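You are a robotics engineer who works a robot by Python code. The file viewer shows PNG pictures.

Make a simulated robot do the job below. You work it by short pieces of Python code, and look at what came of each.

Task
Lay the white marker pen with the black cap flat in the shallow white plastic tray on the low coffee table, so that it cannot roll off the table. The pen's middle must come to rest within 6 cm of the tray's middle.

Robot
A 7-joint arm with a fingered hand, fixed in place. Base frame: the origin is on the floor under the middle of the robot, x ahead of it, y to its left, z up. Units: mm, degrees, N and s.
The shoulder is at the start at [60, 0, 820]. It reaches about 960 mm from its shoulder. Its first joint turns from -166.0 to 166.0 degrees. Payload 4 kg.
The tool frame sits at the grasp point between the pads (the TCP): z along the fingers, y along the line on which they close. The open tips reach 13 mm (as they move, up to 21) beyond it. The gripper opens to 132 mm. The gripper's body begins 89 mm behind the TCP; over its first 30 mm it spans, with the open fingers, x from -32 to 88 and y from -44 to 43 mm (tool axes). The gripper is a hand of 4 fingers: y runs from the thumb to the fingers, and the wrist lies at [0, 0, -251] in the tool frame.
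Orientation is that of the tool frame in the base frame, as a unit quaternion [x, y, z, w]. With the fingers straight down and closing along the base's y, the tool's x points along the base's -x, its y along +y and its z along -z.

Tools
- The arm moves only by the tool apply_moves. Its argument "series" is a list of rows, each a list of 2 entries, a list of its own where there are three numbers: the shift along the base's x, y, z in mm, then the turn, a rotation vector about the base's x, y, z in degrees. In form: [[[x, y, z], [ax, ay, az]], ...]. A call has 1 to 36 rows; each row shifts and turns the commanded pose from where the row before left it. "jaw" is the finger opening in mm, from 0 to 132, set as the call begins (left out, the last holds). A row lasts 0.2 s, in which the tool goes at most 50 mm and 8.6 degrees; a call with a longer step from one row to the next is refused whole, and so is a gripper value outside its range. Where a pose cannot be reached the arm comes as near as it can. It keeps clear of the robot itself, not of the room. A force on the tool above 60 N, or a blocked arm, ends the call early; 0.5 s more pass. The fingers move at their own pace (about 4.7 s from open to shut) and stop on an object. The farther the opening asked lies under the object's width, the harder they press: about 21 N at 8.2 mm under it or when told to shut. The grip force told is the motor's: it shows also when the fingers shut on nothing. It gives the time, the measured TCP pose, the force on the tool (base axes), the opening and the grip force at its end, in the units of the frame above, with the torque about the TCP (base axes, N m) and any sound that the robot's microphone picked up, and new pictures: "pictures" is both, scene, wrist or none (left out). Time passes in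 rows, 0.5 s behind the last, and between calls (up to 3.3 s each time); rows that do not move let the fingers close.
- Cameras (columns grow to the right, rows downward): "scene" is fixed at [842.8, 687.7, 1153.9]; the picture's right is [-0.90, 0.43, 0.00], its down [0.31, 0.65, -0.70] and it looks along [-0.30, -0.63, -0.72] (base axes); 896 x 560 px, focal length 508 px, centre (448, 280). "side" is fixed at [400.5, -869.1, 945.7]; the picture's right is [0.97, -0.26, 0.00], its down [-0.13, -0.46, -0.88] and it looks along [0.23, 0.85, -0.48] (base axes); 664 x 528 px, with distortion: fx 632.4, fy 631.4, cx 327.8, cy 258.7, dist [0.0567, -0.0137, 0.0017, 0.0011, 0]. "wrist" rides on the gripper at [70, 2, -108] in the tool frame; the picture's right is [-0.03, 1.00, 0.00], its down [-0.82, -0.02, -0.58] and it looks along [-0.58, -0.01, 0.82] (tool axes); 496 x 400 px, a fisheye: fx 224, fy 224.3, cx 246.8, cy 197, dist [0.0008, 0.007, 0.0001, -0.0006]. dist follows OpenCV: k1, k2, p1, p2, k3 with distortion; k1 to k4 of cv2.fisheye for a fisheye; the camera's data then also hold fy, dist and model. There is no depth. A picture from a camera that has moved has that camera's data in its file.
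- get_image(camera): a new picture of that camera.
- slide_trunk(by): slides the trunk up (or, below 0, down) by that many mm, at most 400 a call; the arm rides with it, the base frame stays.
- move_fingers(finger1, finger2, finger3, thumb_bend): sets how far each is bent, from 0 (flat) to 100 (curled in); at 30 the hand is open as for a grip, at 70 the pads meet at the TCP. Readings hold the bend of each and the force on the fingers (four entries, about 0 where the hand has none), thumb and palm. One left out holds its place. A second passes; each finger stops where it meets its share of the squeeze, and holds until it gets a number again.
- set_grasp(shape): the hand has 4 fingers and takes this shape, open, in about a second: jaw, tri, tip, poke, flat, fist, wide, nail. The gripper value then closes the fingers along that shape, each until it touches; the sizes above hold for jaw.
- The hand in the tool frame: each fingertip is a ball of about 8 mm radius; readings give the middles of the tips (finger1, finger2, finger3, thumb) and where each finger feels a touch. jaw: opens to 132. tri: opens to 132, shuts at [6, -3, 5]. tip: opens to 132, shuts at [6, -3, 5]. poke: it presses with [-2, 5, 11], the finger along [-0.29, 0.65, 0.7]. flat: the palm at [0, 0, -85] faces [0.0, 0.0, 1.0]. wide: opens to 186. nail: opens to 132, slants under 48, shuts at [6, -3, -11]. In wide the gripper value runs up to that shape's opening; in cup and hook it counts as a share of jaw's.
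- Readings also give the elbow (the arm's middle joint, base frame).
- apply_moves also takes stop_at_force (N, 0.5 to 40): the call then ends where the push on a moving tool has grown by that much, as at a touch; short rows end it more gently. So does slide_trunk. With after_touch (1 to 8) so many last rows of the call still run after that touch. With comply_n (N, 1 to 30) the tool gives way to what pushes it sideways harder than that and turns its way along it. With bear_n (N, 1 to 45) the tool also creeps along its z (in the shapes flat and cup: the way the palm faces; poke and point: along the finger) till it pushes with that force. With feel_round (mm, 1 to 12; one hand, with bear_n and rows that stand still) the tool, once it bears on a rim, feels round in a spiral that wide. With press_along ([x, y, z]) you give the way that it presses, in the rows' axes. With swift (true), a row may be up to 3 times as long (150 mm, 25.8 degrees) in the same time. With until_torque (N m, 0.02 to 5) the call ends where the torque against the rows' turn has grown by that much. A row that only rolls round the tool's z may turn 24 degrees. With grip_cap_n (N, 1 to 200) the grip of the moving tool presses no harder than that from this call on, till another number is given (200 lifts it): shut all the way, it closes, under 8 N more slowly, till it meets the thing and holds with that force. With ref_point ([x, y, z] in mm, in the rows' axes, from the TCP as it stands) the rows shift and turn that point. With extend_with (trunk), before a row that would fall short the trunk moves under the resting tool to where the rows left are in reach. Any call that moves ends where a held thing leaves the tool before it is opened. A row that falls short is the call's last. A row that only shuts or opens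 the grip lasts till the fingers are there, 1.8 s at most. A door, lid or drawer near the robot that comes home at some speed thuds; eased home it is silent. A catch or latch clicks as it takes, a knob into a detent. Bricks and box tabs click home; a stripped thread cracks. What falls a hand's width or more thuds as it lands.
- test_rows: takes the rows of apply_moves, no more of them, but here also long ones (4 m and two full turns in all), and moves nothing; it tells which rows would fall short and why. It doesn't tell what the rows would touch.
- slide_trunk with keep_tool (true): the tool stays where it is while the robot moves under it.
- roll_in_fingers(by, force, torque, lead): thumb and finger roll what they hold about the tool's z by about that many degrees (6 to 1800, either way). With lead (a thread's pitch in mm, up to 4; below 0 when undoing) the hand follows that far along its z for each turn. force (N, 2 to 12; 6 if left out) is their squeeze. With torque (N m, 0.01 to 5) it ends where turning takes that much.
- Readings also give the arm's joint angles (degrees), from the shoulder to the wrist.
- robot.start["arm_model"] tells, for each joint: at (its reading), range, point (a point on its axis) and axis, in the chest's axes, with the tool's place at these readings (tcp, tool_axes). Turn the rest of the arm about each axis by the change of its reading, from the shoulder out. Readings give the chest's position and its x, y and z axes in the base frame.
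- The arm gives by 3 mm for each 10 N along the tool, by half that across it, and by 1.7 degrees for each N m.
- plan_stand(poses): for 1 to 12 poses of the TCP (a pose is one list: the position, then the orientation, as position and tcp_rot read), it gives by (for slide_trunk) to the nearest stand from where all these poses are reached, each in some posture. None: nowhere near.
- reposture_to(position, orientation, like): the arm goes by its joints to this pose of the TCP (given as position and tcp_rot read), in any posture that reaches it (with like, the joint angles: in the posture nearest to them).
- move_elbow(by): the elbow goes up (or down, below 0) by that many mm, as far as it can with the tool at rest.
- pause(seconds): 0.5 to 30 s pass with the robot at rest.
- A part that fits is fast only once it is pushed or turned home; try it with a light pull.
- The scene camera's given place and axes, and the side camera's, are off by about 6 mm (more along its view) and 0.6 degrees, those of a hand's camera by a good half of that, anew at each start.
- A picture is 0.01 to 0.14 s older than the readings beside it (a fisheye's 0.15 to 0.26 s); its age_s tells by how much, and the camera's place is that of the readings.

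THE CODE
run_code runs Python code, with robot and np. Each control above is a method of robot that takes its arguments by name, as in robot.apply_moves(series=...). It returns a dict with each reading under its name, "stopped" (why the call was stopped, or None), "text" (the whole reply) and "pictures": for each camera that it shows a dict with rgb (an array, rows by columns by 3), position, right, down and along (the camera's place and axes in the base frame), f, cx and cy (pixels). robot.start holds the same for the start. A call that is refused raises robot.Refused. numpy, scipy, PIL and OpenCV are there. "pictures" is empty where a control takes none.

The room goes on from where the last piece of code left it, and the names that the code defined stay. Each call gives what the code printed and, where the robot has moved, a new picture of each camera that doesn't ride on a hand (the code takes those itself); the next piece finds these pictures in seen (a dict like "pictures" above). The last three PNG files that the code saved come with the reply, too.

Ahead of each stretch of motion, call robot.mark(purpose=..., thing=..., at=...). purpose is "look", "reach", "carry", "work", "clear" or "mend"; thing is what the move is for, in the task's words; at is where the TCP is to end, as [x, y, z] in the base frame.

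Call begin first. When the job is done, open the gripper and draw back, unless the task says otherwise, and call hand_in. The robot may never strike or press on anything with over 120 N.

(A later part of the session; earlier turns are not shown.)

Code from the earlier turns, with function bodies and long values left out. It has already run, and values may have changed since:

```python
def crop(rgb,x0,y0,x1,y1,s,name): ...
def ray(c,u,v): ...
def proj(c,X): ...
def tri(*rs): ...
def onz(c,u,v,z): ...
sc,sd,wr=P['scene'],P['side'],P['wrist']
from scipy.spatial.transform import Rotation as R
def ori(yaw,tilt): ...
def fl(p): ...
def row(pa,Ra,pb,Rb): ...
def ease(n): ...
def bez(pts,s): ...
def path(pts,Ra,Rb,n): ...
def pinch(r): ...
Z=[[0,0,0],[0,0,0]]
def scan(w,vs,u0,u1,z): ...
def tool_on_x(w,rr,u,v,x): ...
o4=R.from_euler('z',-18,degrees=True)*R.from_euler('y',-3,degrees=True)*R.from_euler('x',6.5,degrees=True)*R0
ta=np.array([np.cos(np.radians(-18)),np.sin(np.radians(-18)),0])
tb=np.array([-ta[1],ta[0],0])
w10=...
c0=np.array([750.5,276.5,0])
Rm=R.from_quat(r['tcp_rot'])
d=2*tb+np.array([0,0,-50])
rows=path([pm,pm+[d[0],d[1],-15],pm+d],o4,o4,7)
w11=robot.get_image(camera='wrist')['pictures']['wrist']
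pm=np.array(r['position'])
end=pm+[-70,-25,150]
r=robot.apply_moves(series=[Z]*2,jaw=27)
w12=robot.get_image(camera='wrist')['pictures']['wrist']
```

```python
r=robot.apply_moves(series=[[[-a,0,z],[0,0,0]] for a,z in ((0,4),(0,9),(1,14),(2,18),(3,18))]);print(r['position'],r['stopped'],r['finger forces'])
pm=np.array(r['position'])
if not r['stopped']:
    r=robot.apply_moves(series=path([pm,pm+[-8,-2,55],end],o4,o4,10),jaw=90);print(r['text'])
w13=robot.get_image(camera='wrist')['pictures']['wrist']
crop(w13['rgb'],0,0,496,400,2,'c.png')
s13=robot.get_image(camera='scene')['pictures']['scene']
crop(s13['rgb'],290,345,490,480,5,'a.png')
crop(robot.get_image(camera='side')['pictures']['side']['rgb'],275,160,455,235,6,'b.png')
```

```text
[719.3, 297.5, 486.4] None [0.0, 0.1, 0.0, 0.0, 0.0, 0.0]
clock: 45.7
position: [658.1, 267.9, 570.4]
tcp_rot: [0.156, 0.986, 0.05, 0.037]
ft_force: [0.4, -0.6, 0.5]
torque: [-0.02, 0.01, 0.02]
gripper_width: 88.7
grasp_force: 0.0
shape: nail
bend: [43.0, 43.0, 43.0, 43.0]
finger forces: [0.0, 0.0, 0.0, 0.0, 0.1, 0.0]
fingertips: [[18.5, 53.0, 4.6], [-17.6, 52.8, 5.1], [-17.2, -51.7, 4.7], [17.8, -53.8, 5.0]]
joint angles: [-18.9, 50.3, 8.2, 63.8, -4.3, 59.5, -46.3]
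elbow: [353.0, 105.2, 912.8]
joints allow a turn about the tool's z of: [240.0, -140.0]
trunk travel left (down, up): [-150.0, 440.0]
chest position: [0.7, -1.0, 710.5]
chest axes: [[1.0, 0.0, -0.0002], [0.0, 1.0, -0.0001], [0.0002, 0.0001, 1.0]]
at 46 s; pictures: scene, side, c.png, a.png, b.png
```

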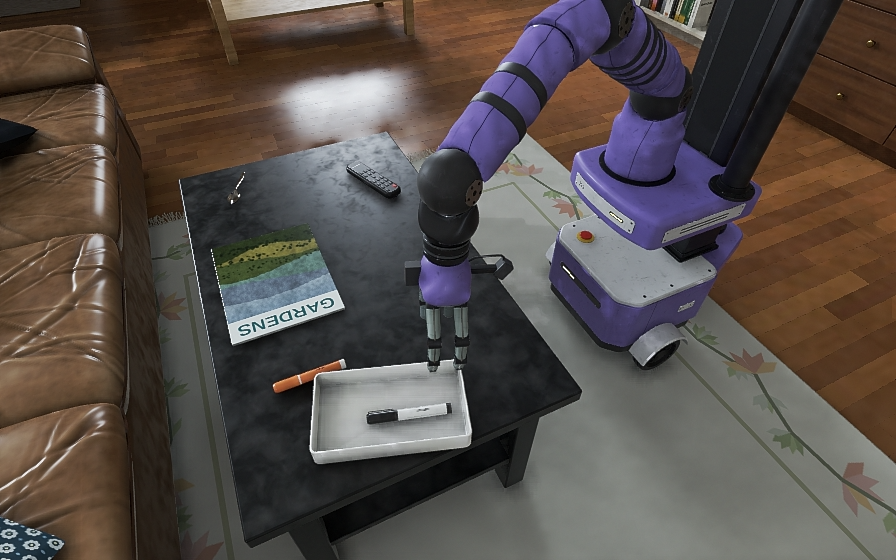

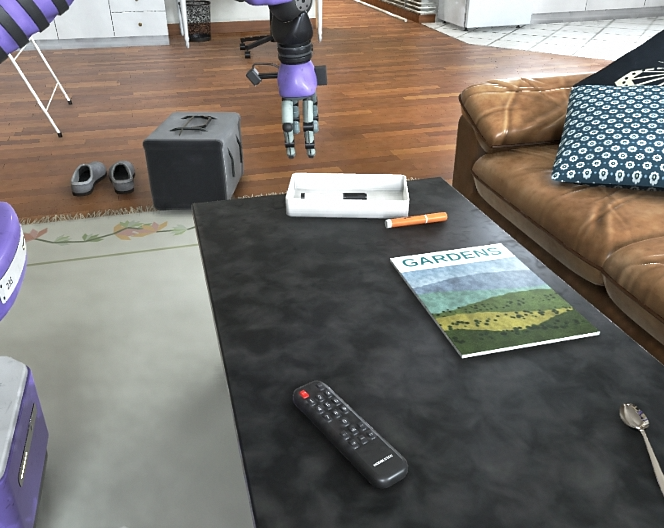

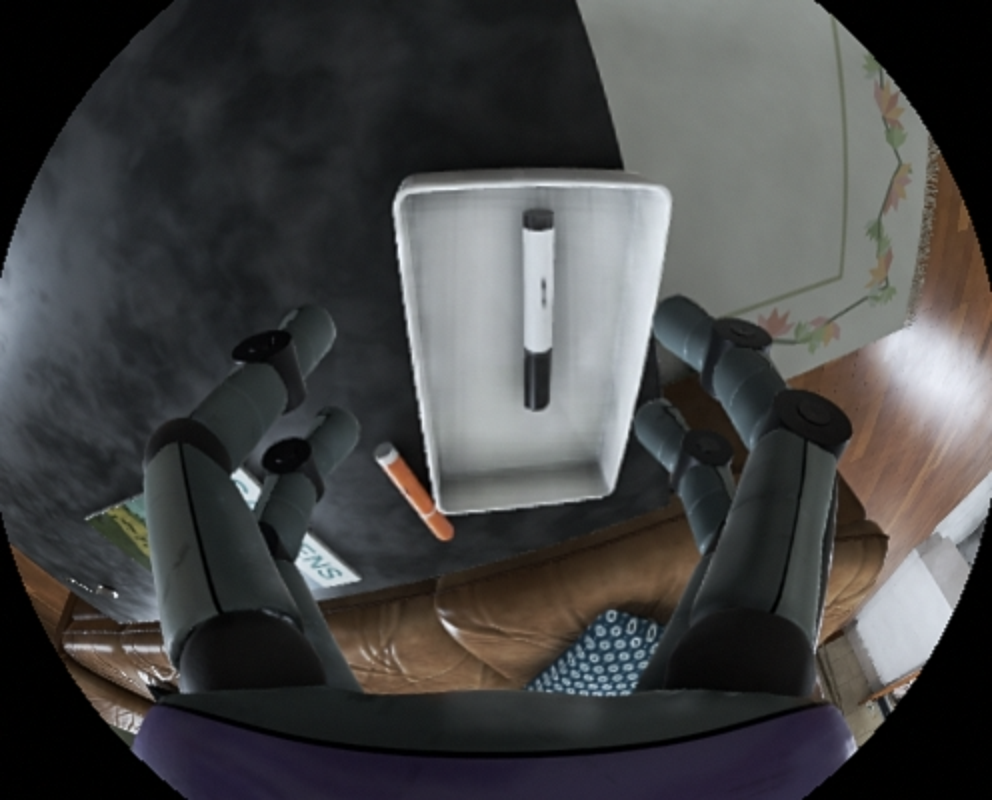

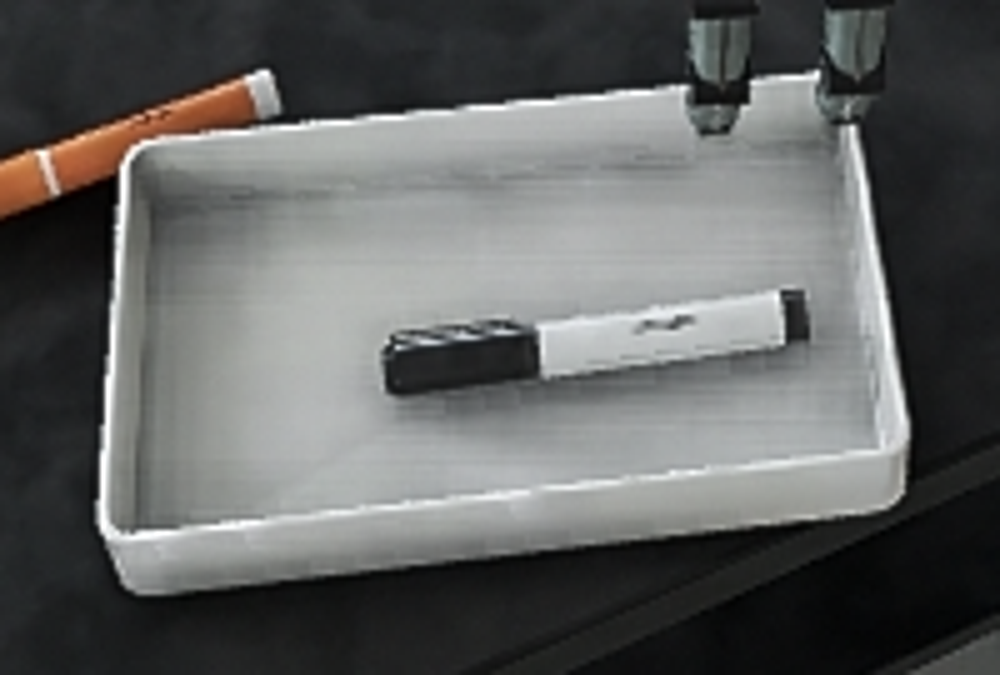

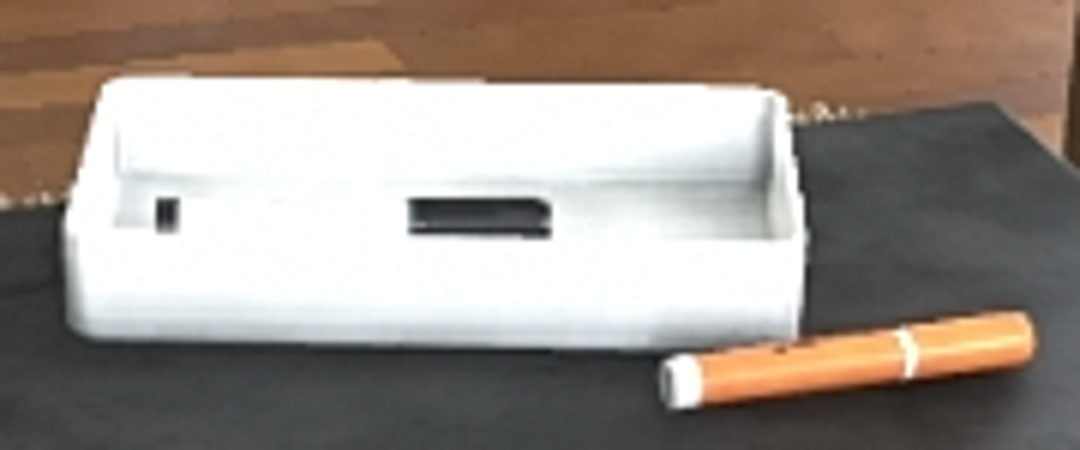

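```python
e=[tri(ray(sc,290+a/5,345+b/5),ray(sd,275+c/6,160+d/6))[0] for a,b,c,d in ((806,314,156,217),(385,365,551,220))]
T=np.mean([onz(sc,290+a/5,345+b/5,458) for a,b in ((846,70),(125,145),(101,538),(910,445))],axis=0)
print(e,T,np.linalg.norm((np.mean(e,axis=0)-T)[:2]))
```

```text
[array([659.5, 310.3, 431.1]), array([787.8, 269.7, 432. ])] [746.525 275.675 458.   ] 26.99020655719406
at 46 s; pictures: none, as the robot has not moved
```

Request:
hand_in()

```text
Handed in.
```

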